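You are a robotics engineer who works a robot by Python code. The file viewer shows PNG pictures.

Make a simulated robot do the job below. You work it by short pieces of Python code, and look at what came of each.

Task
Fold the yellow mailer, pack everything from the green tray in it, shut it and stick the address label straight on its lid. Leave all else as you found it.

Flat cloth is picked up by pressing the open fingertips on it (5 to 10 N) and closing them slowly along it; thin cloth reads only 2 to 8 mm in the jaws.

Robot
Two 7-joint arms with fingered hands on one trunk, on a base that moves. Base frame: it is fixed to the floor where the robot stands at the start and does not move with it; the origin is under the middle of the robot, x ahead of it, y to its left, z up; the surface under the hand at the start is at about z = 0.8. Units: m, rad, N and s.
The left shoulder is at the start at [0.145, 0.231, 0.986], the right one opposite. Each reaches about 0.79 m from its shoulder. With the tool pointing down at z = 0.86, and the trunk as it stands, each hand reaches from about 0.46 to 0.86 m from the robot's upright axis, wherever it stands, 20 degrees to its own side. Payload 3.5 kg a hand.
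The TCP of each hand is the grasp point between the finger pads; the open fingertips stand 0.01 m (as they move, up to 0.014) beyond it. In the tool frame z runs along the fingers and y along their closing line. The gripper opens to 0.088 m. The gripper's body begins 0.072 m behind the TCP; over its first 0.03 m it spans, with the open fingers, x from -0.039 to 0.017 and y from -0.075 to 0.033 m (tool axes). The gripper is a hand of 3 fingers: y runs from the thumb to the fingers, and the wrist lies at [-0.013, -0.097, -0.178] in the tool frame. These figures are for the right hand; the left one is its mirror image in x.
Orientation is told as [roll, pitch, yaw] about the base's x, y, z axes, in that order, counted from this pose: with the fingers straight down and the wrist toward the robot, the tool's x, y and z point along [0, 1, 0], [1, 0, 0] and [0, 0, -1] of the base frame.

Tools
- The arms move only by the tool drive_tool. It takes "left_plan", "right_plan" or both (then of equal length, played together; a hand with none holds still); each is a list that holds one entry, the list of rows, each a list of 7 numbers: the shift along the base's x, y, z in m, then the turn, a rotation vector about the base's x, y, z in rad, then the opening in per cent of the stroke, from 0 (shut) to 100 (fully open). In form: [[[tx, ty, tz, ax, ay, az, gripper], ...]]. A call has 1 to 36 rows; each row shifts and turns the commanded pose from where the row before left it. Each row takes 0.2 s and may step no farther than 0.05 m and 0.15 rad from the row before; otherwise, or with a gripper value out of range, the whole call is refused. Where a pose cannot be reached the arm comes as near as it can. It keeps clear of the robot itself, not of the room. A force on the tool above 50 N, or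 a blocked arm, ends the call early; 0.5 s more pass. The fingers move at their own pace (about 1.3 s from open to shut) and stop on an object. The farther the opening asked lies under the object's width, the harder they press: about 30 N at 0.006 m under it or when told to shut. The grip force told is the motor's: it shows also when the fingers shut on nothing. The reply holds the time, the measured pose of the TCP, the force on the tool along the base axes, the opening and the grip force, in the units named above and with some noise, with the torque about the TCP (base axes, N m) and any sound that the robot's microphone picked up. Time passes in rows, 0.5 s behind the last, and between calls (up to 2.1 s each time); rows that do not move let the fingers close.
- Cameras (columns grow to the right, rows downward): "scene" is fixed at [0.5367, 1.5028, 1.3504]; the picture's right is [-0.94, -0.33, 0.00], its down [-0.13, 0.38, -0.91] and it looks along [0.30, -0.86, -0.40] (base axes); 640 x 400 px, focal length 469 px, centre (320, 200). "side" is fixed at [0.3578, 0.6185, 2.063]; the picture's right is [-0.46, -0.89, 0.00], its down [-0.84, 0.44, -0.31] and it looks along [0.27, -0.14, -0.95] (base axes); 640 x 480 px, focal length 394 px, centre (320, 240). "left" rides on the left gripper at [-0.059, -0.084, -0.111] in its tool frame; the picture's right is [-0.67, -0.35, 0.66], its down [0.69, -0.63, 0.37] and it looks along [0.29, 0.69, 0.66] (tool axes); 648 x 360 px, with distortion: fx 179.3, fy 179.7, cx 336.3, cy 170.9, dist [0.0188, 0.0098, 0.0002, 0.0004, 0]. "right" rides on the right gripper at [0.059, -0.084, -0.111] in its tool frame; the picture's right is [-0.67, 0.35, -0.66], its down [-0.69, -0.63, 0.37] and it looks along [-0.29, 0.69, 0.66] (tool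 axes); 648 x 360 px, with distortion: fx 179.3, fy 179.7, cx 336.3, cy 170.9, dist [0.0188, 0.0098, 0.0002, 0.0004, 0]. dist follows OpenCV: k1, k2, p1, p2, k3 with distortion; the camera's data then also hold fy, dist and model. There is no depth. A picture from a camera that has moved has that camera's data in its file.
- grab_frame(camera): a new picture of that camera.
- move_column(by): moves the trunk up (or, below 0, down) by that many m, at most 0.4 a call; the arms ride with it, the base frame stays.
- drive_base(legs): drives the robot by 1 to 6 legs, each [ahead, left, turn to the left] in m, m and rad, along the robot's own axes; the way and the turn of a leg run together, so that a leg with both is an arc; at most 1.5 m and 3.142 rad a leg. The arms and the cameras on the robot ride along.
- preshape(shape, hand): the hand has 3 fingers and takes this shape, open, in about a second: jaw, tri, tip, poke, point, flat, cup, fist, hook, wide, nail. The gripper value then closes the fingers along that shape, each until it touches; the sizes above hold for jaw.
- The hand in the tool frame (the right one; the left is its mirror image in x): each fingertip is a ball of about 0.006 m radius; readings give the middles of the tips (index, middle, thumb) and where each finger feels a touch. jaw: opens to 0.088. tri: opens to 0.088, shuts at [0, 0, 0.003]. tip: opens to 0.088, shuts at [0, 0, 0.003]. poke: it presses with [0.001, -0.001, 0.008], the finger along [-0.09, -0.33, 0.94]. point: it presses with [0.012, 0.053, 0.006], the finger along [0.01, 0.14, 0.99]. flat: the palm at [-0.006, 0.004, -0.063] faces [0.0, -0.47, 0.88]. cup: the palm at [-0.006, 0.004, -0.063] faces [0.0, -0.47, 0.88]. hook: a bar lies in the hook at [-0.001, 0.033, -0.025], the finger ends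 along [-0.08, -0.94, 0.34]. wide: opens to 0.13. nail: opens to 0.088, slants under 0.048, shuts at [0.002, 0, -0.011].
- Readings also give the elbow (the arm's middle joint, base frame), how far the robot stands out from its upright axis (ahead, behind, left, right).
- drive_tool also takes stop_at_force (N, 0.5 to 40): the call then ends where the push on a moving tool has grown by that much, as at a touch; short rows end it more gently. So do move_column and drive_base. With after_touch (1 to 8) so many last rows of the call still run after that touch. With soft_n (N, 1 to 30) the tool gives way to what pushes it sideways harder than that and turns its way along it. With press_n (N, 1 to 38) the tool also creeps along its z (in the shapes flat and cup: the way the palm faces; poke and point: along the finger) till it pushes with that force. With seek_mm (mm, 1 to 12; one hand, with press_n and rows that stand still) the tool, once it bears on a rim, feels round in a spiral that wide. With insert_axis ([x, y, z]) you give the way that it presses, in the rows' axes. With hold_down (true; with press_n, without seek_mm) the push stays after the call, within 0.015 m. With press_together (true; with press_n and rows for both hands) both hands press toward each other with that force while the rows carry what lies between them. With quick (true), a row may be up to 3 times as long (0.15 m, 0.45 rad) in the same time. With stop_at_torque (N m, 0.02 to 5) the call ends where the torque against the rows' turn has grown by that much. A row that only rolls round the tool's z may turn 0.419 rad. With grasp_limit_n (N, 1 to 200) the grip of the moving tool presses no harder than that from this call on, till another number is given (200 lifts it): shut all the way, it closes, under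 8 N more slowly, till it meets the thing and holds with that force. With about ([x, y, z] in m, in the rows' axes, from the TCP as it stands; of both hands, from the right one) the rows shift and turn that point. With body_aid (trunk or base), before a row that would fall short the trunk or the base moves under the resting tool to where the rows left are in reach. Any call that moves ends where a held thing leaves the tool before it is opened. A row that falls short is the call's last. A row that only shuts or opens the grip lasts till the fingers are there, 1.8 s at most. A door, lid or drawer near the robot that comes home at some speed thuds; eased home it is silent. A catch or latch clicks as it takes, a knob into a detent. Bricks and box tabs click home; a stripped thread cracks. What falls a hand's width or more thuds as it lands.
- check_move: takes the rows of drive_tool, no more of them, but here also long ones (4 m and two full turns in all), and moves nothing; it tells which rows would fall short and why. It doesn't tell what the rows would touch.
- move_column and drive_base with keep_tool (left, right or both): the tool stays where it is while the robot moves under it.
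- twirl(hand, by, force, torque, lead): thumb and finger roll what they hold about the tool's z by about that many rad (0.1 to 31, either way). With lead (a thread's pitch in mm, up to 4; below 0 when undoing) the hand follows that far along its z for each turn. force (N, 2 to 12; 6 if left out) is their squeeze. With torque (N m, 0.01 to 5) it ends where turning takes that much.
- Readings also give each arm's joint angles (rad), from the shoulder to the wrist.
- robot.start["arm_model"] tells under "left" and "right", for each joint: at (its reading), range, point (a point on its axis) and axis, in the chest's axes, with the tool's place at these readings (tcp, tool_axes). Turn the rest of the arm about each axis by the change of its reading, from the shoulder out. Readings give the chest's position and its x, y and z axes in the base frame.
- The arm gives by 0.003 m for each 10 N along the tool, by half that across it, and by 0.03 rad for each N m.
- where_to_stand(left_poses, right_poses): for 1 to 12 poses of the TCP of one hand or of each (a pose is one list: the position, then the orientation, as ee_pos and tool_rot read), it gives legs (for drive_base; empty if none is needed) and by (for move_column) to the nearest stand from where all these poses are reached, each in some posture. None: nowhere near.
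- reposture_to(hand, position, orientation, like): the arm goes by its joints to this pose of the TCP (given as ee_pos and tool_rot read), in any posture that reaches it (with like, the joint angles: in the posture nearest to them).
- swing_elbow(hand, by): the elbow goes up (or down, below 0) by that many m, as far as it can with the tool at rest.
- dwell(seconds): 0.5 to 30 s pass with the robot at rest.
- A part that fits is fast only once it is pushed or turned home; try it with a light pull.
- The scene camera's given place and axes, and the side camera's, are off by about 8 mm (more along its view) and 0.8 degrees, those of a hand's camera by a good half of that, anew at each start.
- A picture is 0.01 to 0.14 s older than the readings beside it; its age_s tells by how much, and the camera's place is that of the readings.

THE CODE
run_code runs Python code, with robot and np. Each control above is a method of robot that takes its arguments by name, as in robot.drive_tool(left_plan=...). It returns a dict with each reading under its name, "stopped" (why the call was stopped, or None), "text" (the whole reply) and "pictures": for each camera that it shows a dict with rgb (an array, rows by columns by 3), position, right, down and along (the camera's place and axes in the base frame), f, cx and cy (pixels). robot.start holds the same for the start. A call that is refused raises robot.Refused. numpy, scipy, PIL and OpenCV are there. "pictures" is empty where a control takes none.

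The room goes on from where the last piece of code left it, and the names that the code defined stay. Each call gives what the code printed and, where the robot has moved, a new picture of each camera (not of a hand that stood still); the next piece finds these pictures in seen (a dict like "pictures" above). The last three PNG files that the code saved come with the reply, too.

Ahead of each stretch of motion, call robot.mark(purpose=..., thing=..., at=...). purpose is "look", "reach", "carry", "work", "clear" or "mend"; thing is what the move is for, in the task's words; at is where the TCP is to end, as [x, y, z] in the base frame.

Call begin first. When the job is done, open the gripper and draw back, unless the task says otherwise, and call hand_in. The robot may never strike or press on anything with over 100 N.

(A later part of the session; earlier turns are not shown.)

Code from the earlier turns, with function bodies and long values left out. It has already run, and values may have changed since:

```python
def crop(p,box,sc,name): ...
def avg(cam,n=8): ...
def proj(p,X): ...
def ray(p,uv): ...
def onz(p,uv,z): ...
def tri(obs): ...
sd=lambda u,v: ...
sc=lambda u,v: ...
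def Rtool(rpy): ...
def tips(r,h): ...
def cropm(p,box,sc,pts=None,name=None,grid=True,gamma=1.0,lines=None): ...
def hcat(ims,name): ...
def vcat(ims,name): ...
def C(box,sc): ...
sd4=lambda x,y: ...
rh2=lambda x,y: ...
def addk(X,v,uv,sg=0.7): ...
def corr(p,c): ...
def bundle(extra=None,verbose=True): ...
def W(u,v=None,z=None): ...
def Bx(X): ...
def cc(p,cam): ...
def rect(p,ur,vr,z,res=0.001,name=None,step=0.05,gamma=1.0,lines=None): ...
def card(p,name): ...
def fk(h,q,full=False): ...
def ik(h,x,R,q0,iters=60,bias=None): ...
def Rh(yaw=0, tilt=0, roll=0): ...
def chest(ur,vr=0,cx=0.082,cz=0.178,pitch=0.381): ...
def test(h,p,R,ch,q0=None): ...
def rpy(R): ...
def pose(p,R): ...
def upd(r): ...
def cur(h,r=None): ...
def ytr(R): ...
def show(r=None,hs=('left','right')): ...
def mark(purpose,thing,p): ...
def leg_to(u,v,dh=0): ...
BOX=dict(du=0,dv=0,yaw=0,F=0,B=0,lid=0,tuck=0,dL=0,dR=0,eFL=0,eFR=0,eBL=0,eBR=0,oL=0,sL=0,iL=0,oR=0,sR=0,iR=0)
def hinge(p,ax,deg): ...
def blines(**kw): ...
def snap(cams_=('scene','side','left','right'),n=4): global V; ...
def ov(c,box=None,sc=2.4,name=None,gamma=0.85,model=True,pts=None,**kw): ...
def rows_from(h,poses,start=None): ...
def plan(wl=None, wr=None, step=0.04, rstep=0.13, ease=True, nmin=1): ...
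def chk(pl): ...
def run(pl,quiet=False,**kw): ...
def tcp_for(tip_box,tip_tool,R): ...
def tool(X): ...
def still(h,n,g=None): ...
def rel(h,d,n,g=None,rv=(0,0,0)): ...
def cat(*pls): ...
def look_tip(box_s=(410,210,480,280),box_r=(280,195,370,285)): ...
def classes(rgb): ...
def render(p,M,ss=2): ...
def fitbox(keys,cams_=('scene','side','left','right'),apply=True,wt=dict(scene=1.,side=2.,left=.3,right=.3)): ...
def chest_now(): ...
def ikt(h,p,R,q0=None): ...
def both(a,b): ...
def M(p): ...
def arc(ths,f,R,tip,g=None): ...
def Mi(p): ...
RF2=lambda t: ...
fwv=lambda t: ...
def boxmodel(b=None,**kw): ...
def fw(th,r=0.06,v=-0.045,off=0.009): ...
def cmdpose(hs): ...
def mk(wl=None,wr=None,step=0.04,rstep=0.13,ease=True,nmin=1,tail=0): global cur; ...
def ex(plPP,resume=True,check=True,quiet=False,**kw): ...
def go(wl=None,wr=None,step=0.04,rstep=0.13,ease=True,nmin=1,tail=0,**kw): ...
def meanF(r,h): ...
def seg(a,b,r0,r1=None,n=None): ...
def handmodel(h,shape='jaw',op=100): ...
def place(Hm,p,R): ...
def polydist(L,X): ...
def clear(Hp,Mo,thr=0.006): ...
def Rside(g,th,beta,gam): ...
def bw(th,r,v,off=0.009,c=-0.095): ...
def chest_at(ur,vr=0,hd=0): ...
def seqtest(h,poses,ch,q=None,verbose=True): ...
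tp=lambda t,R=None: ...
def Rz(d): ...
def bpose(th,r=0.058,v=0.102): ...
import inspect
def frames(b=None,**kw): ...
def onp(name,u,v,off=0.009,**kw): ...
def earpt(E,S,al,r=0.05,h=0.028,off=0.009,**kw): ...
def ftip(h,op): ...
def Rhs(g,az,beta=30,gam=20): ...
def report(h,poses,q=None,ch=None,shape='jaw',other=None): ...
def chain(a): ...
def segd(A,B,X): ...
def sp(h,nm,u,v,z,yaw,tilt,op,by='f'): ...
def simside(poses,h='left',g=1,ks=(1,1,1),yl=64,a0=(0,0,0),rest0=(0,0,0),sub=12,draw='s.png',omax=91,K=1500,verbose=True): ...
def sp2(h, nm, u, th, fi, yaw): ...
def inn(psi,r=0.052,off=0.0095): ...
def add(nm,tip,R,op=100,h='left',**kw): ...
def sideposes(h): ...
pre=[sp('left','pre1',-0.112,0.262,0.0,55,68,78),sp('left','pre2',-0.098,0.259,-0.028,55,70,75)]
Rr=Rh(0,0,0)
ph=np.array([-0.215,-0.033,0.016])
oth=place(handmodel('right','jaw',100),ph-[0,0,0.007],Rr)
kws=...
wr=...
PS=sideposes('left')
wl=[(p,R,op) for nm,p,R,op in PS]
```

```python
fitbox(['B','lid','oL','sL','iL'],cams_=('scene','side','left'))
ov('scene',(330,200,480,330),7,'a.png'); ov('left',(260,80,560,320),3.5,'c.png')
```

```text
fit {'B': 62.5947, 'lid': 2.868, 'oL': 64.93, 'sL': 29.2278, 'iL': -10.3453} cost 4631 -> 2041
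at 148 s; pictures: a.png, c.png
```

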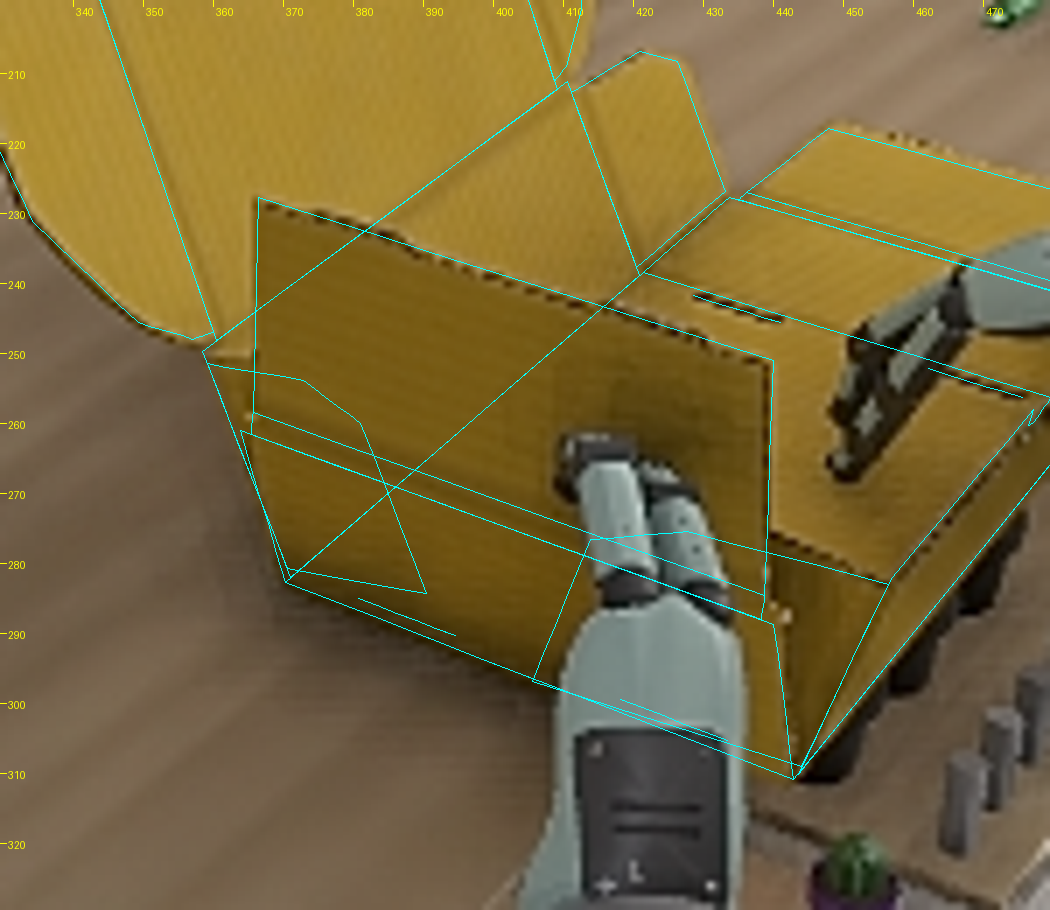

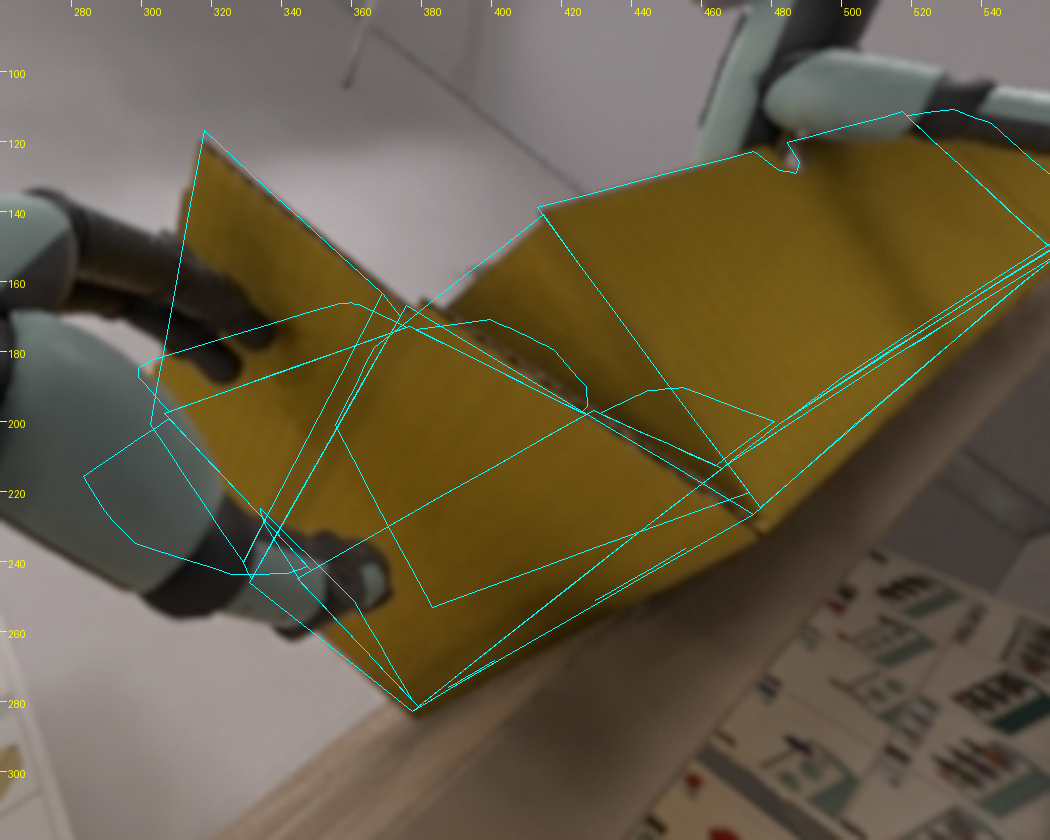

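```python
def sideposes(h):
    return [sp(h,'under',-0.061,0.254,-0.028,55,70,75),sp(h,'l1',-0.060,0.247,0.012,55,70,75),sp(h,'l2',-0.057,0.224,0.050,55,70,75),sp(h,'l3',-0.048,0.196,0.082,55,72,70),
      sp2(h,'l4',-0.034,(0.183,0.036),(0.168,0.102),55),sp2(h,'l5',-0.024,(0.160,0.046),(0.143,0.122),57),sp2(h,'l6',-0.015,(0.139,0.053),(0.112,0.134),62),
      sp2(h,'t1',-0.008,(0.133,0.056),inn(138,0.058),72),sp2(h,'t2',-0.003,(0.132,0.056),inn(170,0.058),84),sp2(h,'t3',0,(0.132,0.054),inn(200,0.056),90),
      sp2(h,'t4',0,(0.132,0.046),inn(225,0.052),90),sp2(h,'t5',0,(0.132,0.038),inn(248,0.048),90),sp2(h,'t6',0,(0.132,0.034),inn(268,0.044),90)]
PS=sideposes('left'); wl=[(p,R,op) for nm,p,R,op in PS]; print([x[0] for x in PS])
mark('work','mailer left side wall (raise, tip inner wall)',wl[7][0])
r=go(wl=wl[5:8],step=0.010,rstep=0.07)
BOX.update(oL=92,sL=22,iL=22,eFL=92,eBL=92)
snap(); fitbox(['B','lid','oL','sL'],cams_=('scene','side','left'))
ov('scene',(330,200,480,330),7,'a.png'); ov('side',(220,240,340,350),8,'b.png'); ov('left',(260,60,560,320),3.5,'c.png')
```

```text
['under', 'l1', 'l2', 'l3', 'l4 t74 o64', 'l5 t75 o75', 'l6 t69 o85', 't1 t54 o88', 't2 t32 o81', 't3 t12 o69', 't4 t3 o53', 't5 t-1 o34', 't6 t-2 o16']
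t 150.7 stopped: None | base [-0.6582  0.0204] -0.098 chest z 1.0849 [-0.165, 0.29]
  left jaw p [-0.1564  0.1109  0.095 ] ytr [-70.7  54.1   0.1] F [1.2 2.6 1.4] w 0.0774 gf 0.1 elbow [-0.47  0.4   0.03] q [ 0.35  0.58  0.    1.93  2.14 -1.04 -0.77]
     tips [[-0.1517, 0.0814, 0.1285], [-0.138, 0.0867, 0.1299], [-0.1646, 0.1345, 0.0569]]
  >> left_touch: [[-0.0061, 0.0449, 0.0089], -, -]
  >> right_still pressing with: 28
  >> right_touch: [-, [-0.0074, 0.0525, 0.0099], -]
  >> left joints allow a turn about the tool's z of: [3.665, -2.269]
fit {'B': 64.2882, 'lid': 0.6382, 'oL': 96.0161, 'sL': 13.7098} cost 2122 -> 1997
at 151 s; pictures: scene, left, side, a.png, b.png, c.png
```

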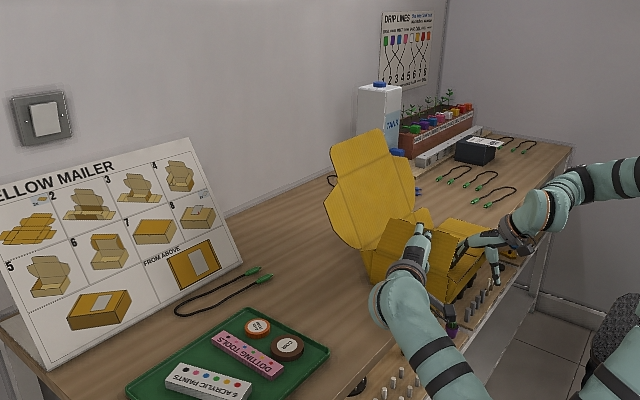

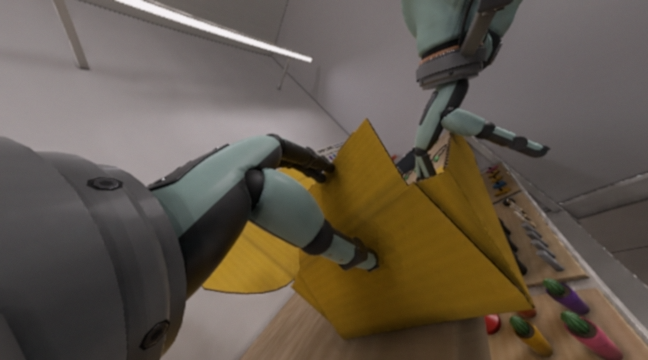

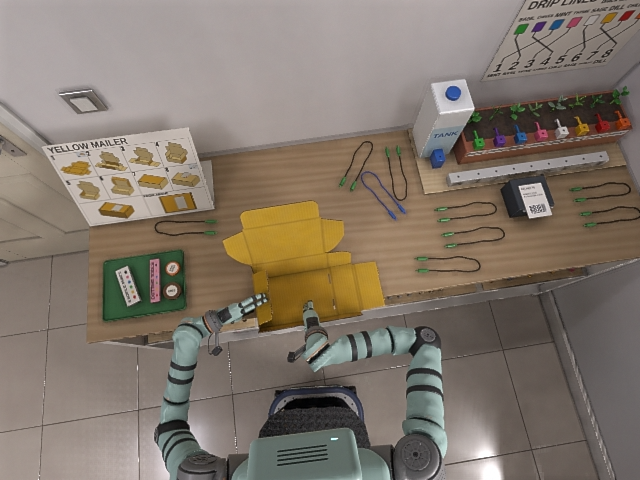

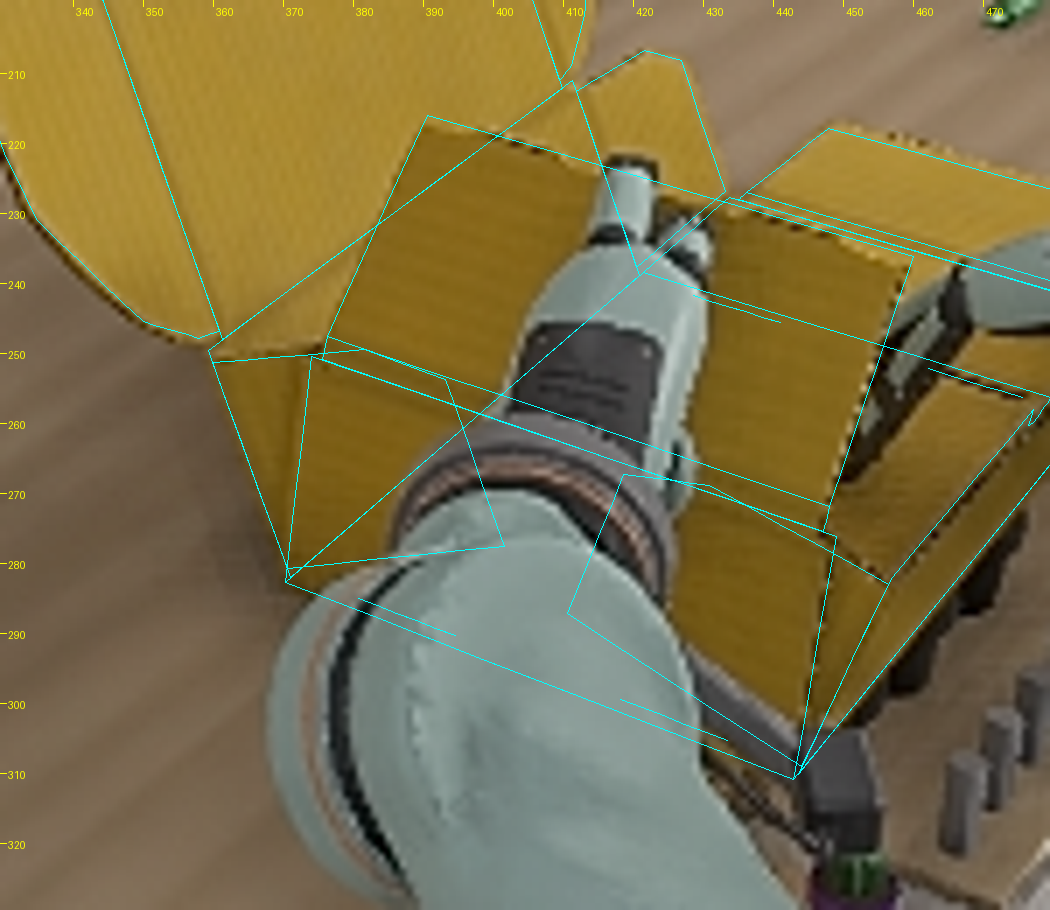

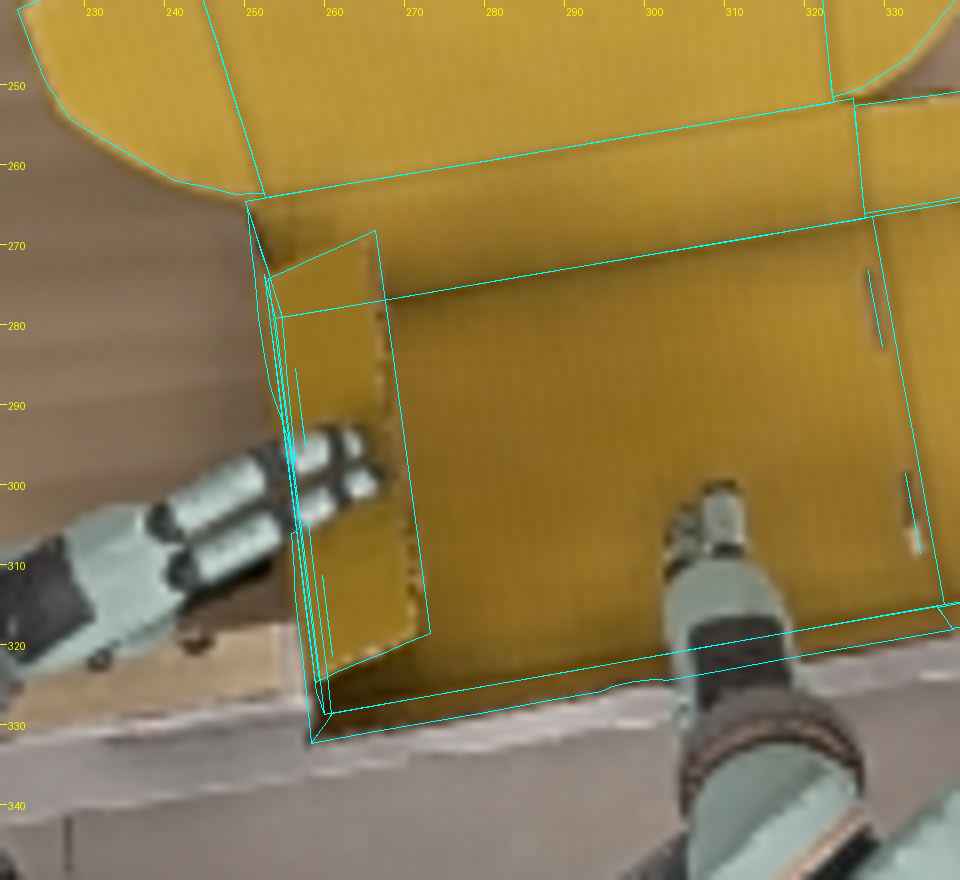

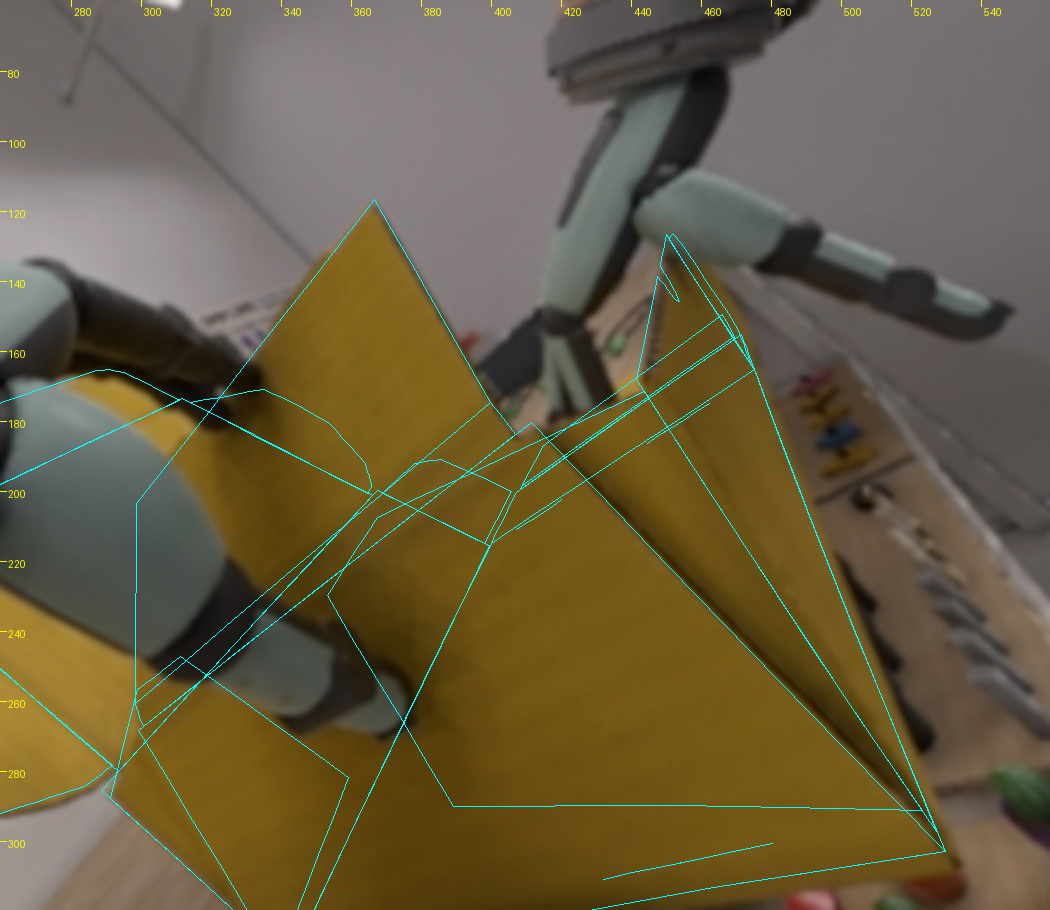

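```python
mark('work','mailer left inner wall (roll in)',wl[8][0])
r=go(wl=wl[8:9],step=0.006,rstep=0.06,stop_at_force=7,tail=2)
BOX.update(oL=94,sL=40,iL=36,eFL=95,eBL=98)
snap(); fitbox(['B','lid'],cams_=('scene','side'))
ov('scene',(330,200,480,330),7,'a.png'); ov('side',(220,240,340,350),8,'b.png'); ov('left',(260,60,600,340),3.2,'c.png')
```

```text
t 153.2 stopped: None | base [-0.6582  0.0204] -0.098 chest z 1.0849 [-0.165, 0.29]
  left jaw p [-0.1441  0.1013  0.0829] ytr [-83.1  33.3   0.2] F [-2.5  1.5  4.2] w 0.0718 gf 0.1 elbow [-0.39  0.42  0.1 ] q [ 0.63  0.8  -0.22  1.81  2.16 -1.25 -0.54]
     tips [[-0.1458, 0.0654, 0.1012], [-0.1312, 0.0645, 0.1036], [-0.1485, 0.1355, 0.0577]]
  >> left_mean force: [-0.81, 1.5, 4.26]
  >> left_touch: [[-0.0055, 0.039, 0.0076], [0.0054, 0.0431, 0.0101], -]
  >> right_mean force: [-5.74, -0.29, 27.52]
  >> right_still pressing with: 28
  >> right_touch: [-, [-0.008, 0.0527, 0.0091], -]
  >> left joints allow a turn about the tool's z of: [3.84, -2.269]
fit {'B': 68.3422, 'lid': -0.6593} cost 2726 -> 1158
at 153 s; pictures: scene, left, side, a.png, b.png, c.png
```

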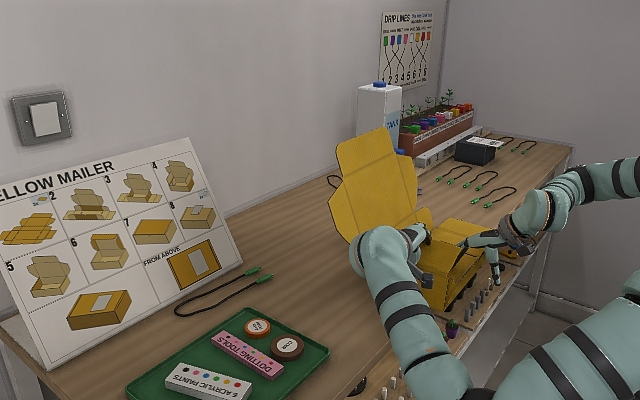

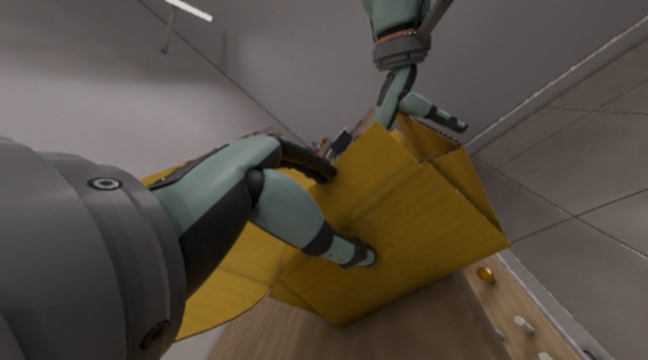

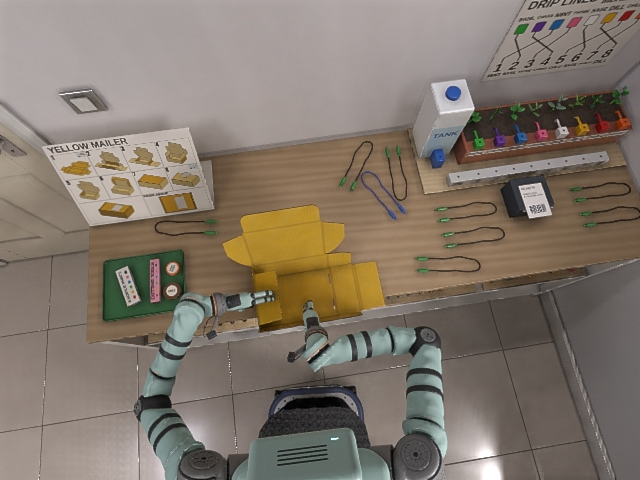

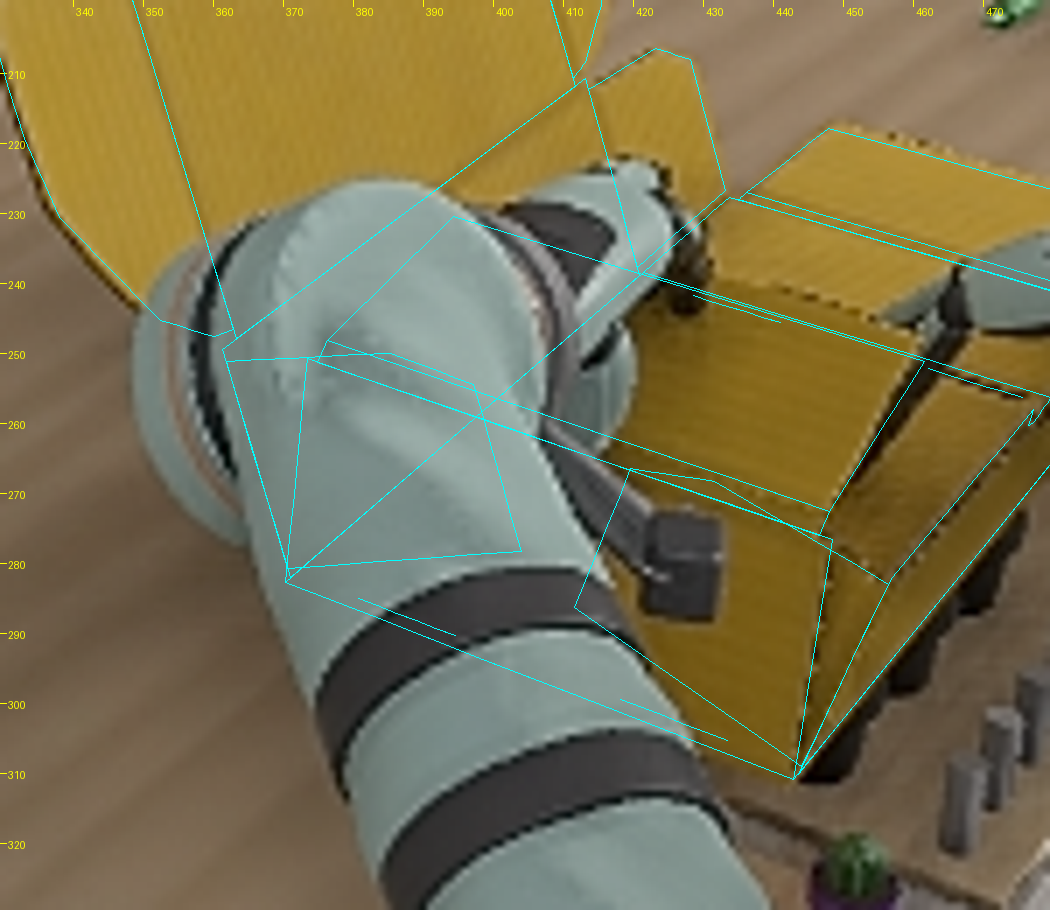

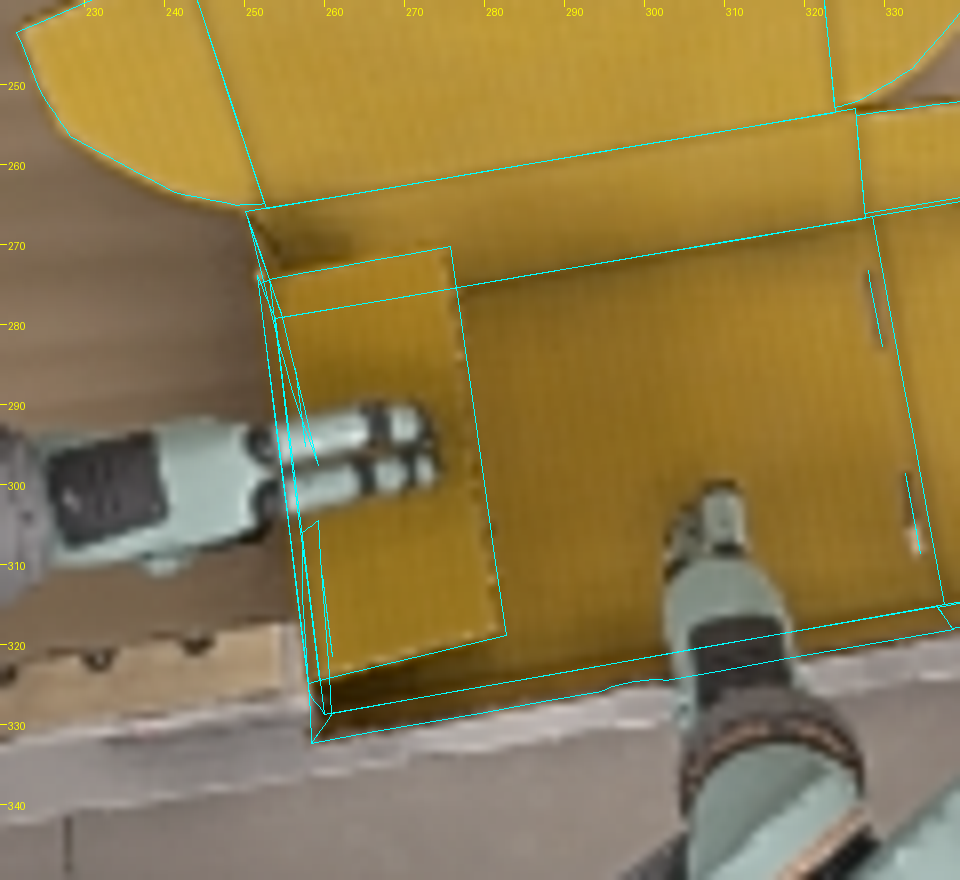

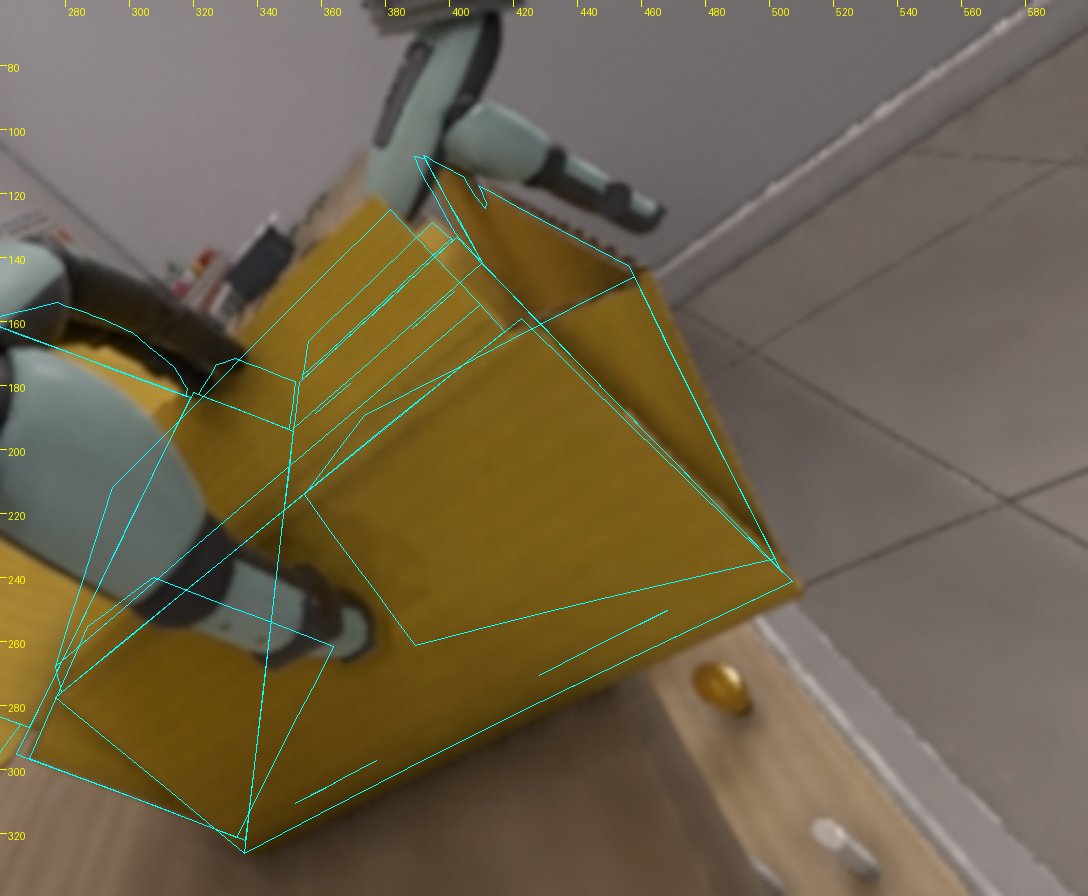

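```python
mark('work','mailer left inner wall (roll in)',wl[9][0])
r=go(wl=wl[9:10],step=0.006,rstep=0.06,stop_at_force=7,tail=2)
BOX.update(oL=90,sL=55,iL=53,eFL=92,eBL=95)
snap(); fitbox(['B','lid'],cams_=('scene','side'))
ov('scene',(330,200,480,330),7,'a.png'); ov('side',(220,240,340,350),8,'b.png'); ov('left',(260,60,600,340),3.2,'c.png')
```

```text
STOP: stopped in row 5 (left hand): the force on the tool changed by as much as was asked; the commanded pose now lies on the row's line, as far along as the tool got
t 154.6 stopped: stopped in row 5 (left hand): the force on the tool changed by as much as was asked; the commanded pose now lies on the row's line, as far along as the tool got | base [-0.6582  0.0204] -0.099 chest z 1.0854 [-0.166, 0.289]
  left jaw p [-0.1419  0.0989  0.0804] ytr [-85.   25.    0.1] F [ 0.6 -1.1  3.4] w 0.063 gf 0.1 elbow [-0.37  0.42  0.12] q [ 0.74  0.86 -0.32  1.79  2.12 -1.32 -0.43]
     tips [[-0.1444, 0.0637, 0.0937], [-0.1298, 0.0633, 0.0935], [-0.1448, 0.1333, 0.063]]
  >> left_touch: [[-0.0052, 0.0367, 0.0075], [0.0066, 0.0402, 0.0095], -]
  >> right_still pressing with: 28
  >> right_touch: [-, [-0.0077, 0.0529, 0.0091], [0.009, -0.014, -0.0629]]
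  >> left joints allow a turn about the tool's z of: [3.84, -2.269]
  >> stopped in row 5 (left hand): the force on the tool changed by as much as was asked; the commanded pose now lies on the row's line, as far along as the tool got
fit {'B': 71.2578, 'lid': -1.3348} cost 2292 -> 1233
at 155 s; pictures: scene, left, side, a.png, b.png, c.png
```

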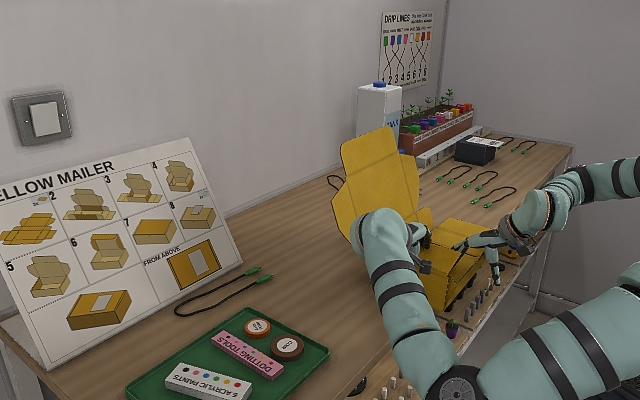

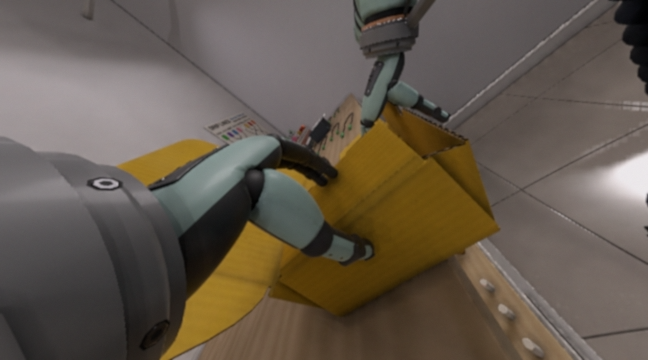

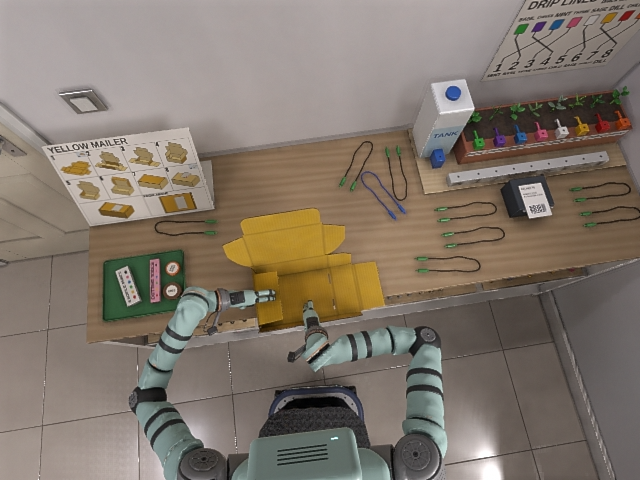

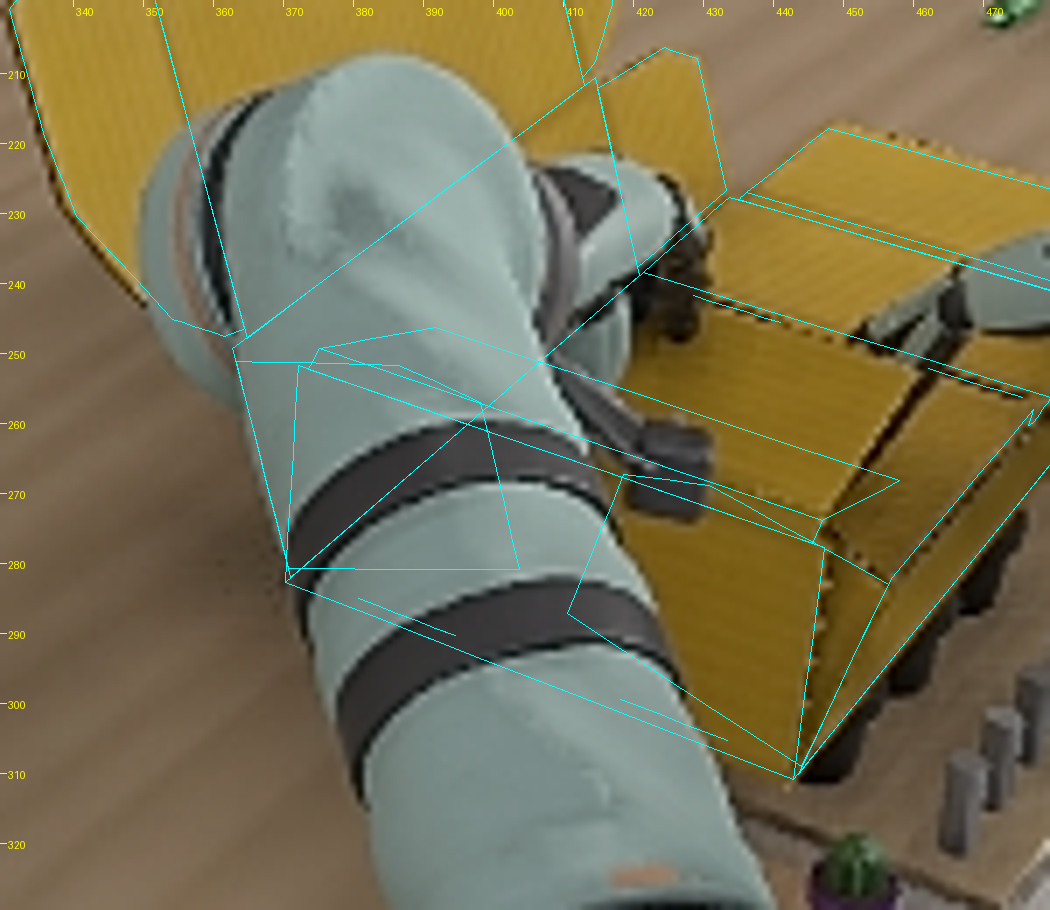

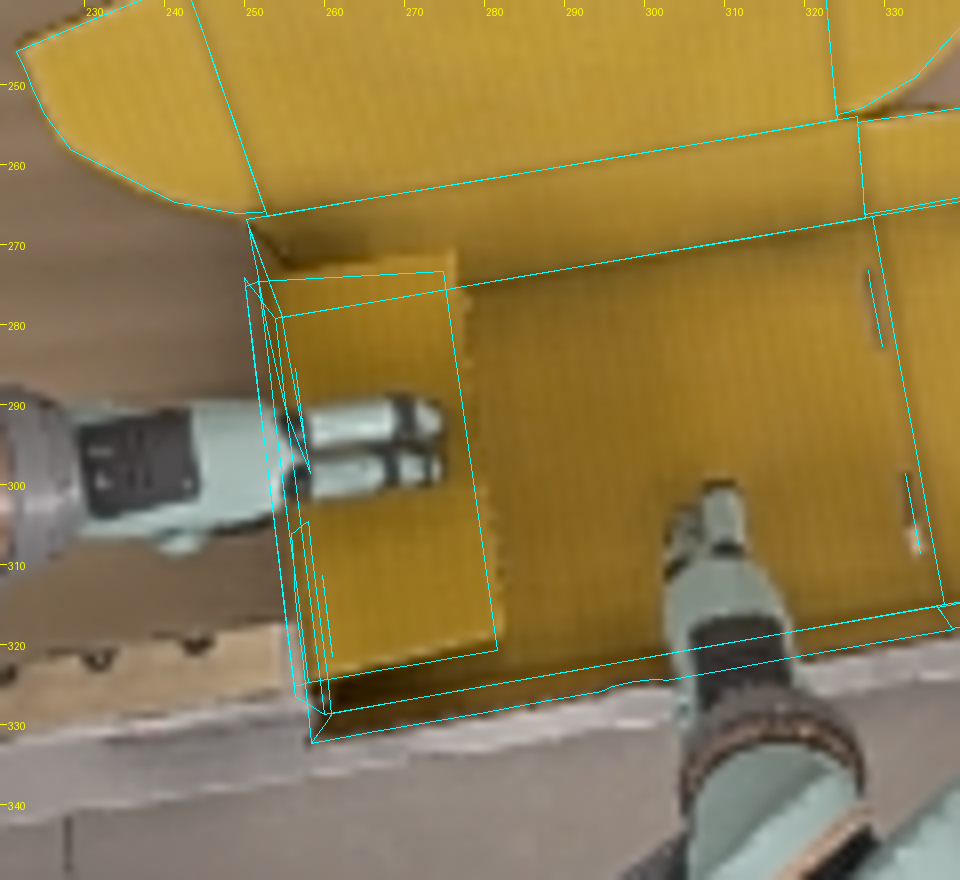

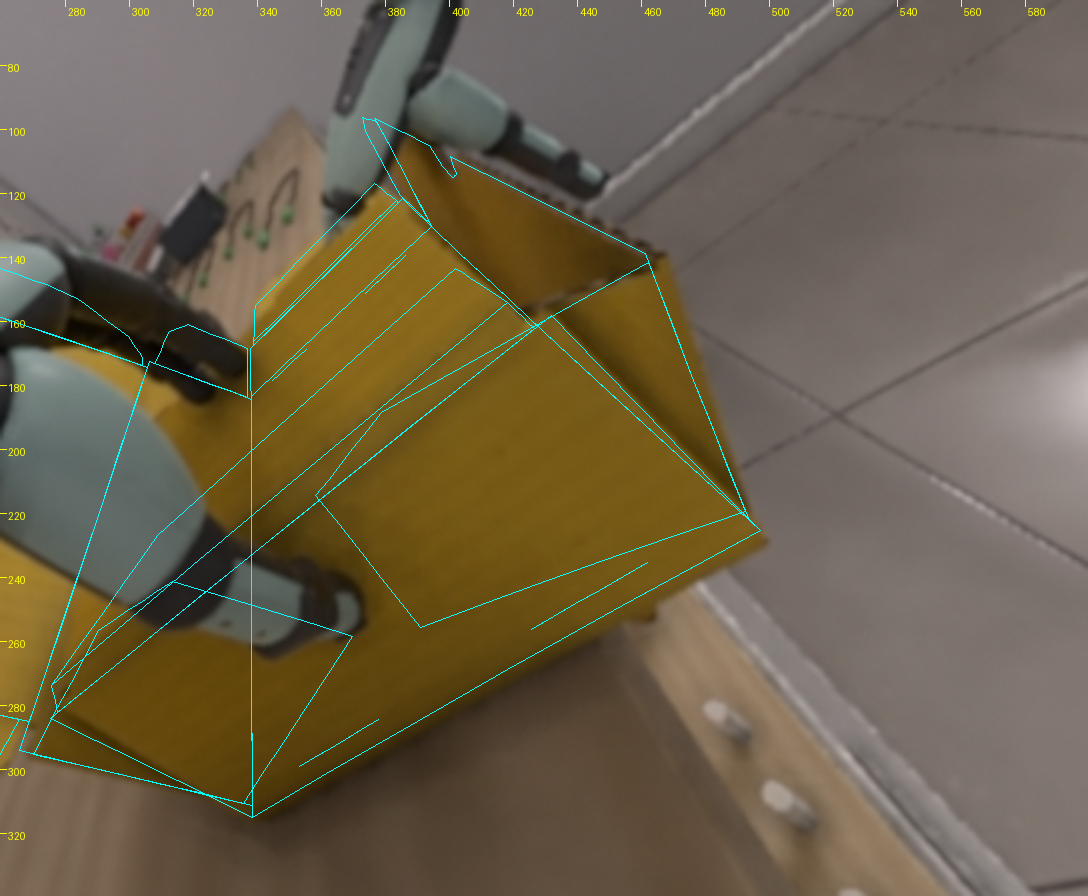

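```python
snap(n=10)
BOX.update(oL=94,sL=42,iL=42)
a=ov('side',(238,255,288,295),14,None,gamma=0.6,model=False)
b=ov('side',(238,255,288,295),14,None,gamma=0.6,eBL=120)
hcat([a,b],'a.png') if 'name' in inspect.signature(hcat).parameters else None
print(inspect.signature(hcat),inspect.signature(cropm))
ov('right',(120,0,420,170),4,'b.png',gamma=0.7,eBL=120)
ov('left',(240,90,500,330),4,'c.png',gamma=0.6,model=False)
```

```text
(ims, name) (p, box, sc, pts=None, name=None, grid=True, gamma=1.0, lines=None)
at 155 s; pictures: a.png, b.png, c.png
```

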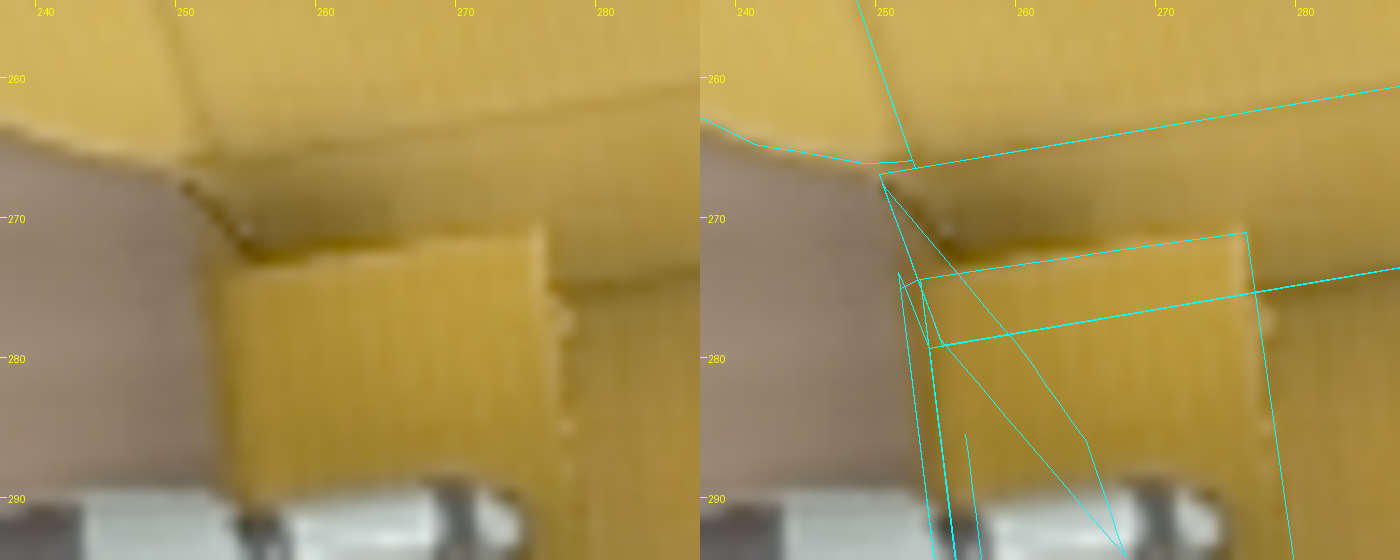

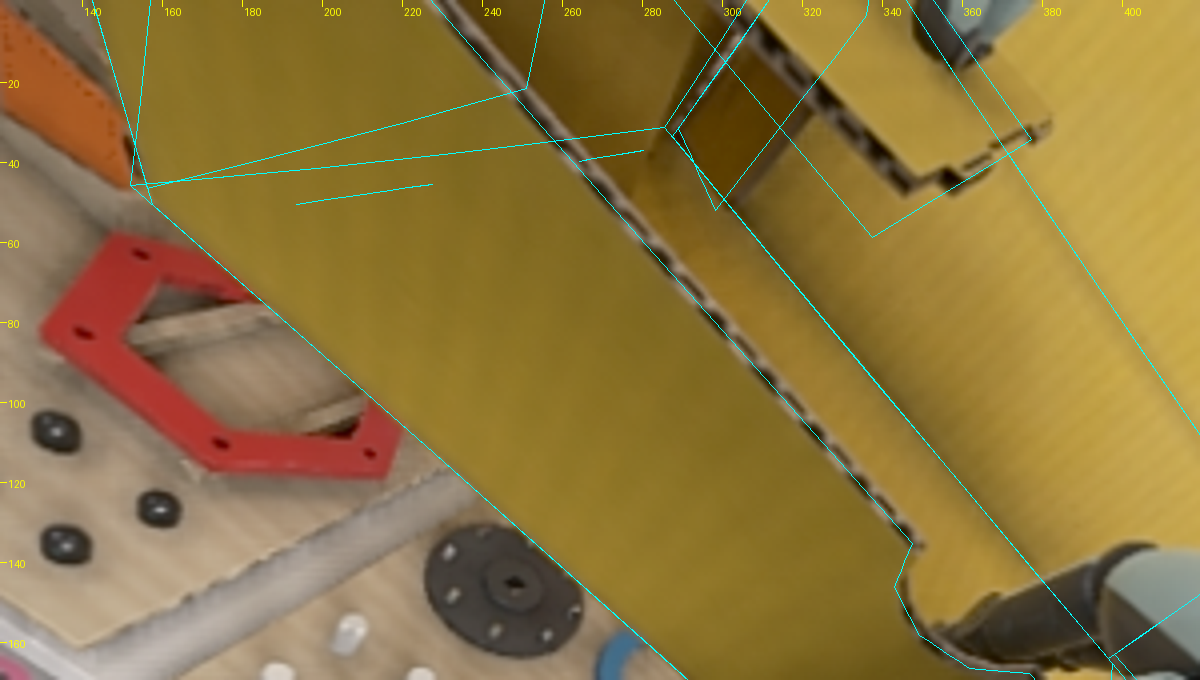

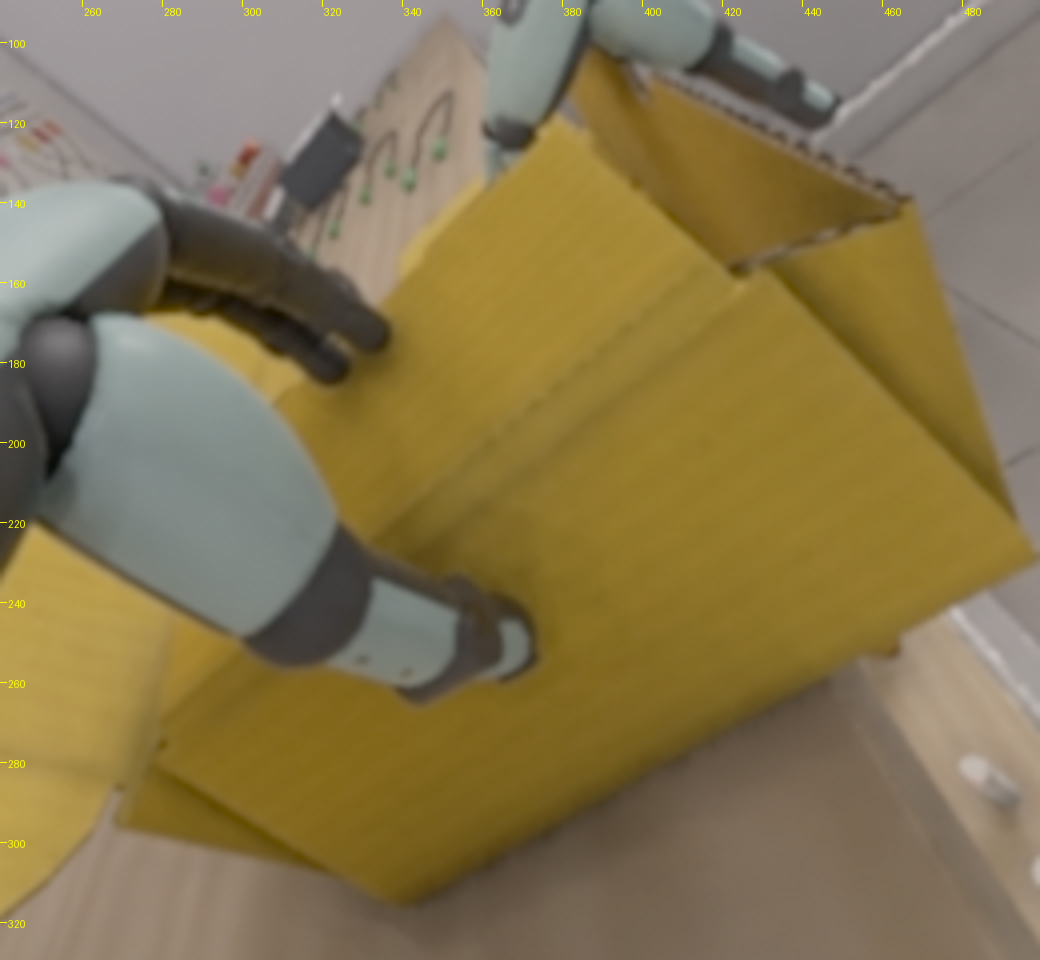

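```python
tgt=sp2('left','t2b',0,(0.133,0.056),inn(194,0.057),90); print(tgt[0],tgt[1])
mark('work','mailer left inner wall (roll in)',tgt[1])
r=go(wl=[tgt[1:]],step=0.004,rstep=0.04,stop_at_force=14,tail=3)
BOX.update(oL=92,sL=50,iL=50,eFL=105,eBL=115)
snap(); fitbox(['B','lid'],cams_=('scene','side'))
ov('side',(220,240,340,350),8,'b.png'); ov('right',(120,0,420,170),4,'a.png',gamma=0.7); ov('left',(240,70,520,330),3.6,'c.png',gamma=0.7)
```

```text
t2b t15 o73 [-0.138   0.0976  0.0689]
STOP: stopped in row 5 (left hand): the force on the tool changed by as much as was asked; the commanded pose now lies on the row's line, as far along as the tool got
t 156.2 stopped: stopped in row 5 (left hand): the force on the tool changed by as much as was asked; the commanded pose now lies on the row's line, as far along as the tool got | base [-0.6582  0.0204] -0.099 chest z 1.0854 [-0.166, 0.289]
  left jaw p [-0.14    0.0979  0.0813] ytr [-87.8  19.7   0.7] F [ 0.2 -1.6  5.3] w 0.063 gf 0.1 elbow [-0.34  0.42  0.13] q [ 0.82  0.88 -0.38  1.77  2.14 -1.39 -0.39]
     tips [[-0.1437, 0.0611, 0.0911], [-0.1298, 0.0629, 0.0904], [-0.1411, 0.134, 0.0671]]
  >> left_touch: [-, [0.007, 0.0379, 0.0102], -]
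  >> right_still pressing with: 28
  >> right_touch: [-, [-0.0076, 0.0515, 0.0089], -]
  >> left joints allow a turn about the tool's z of: [1.396, -2.269]
  >> stopped in row 5 (left hand): the force on the tool changed by as much as was asked; the commanded pose now lies on the row's line, as far along as the tool got
fit {'B': 71.6464, 'lid': -0.4044} cost 1521 -> 1221
at 156 s; pictures: scene, left, side, b.png, a.png, c.png
```

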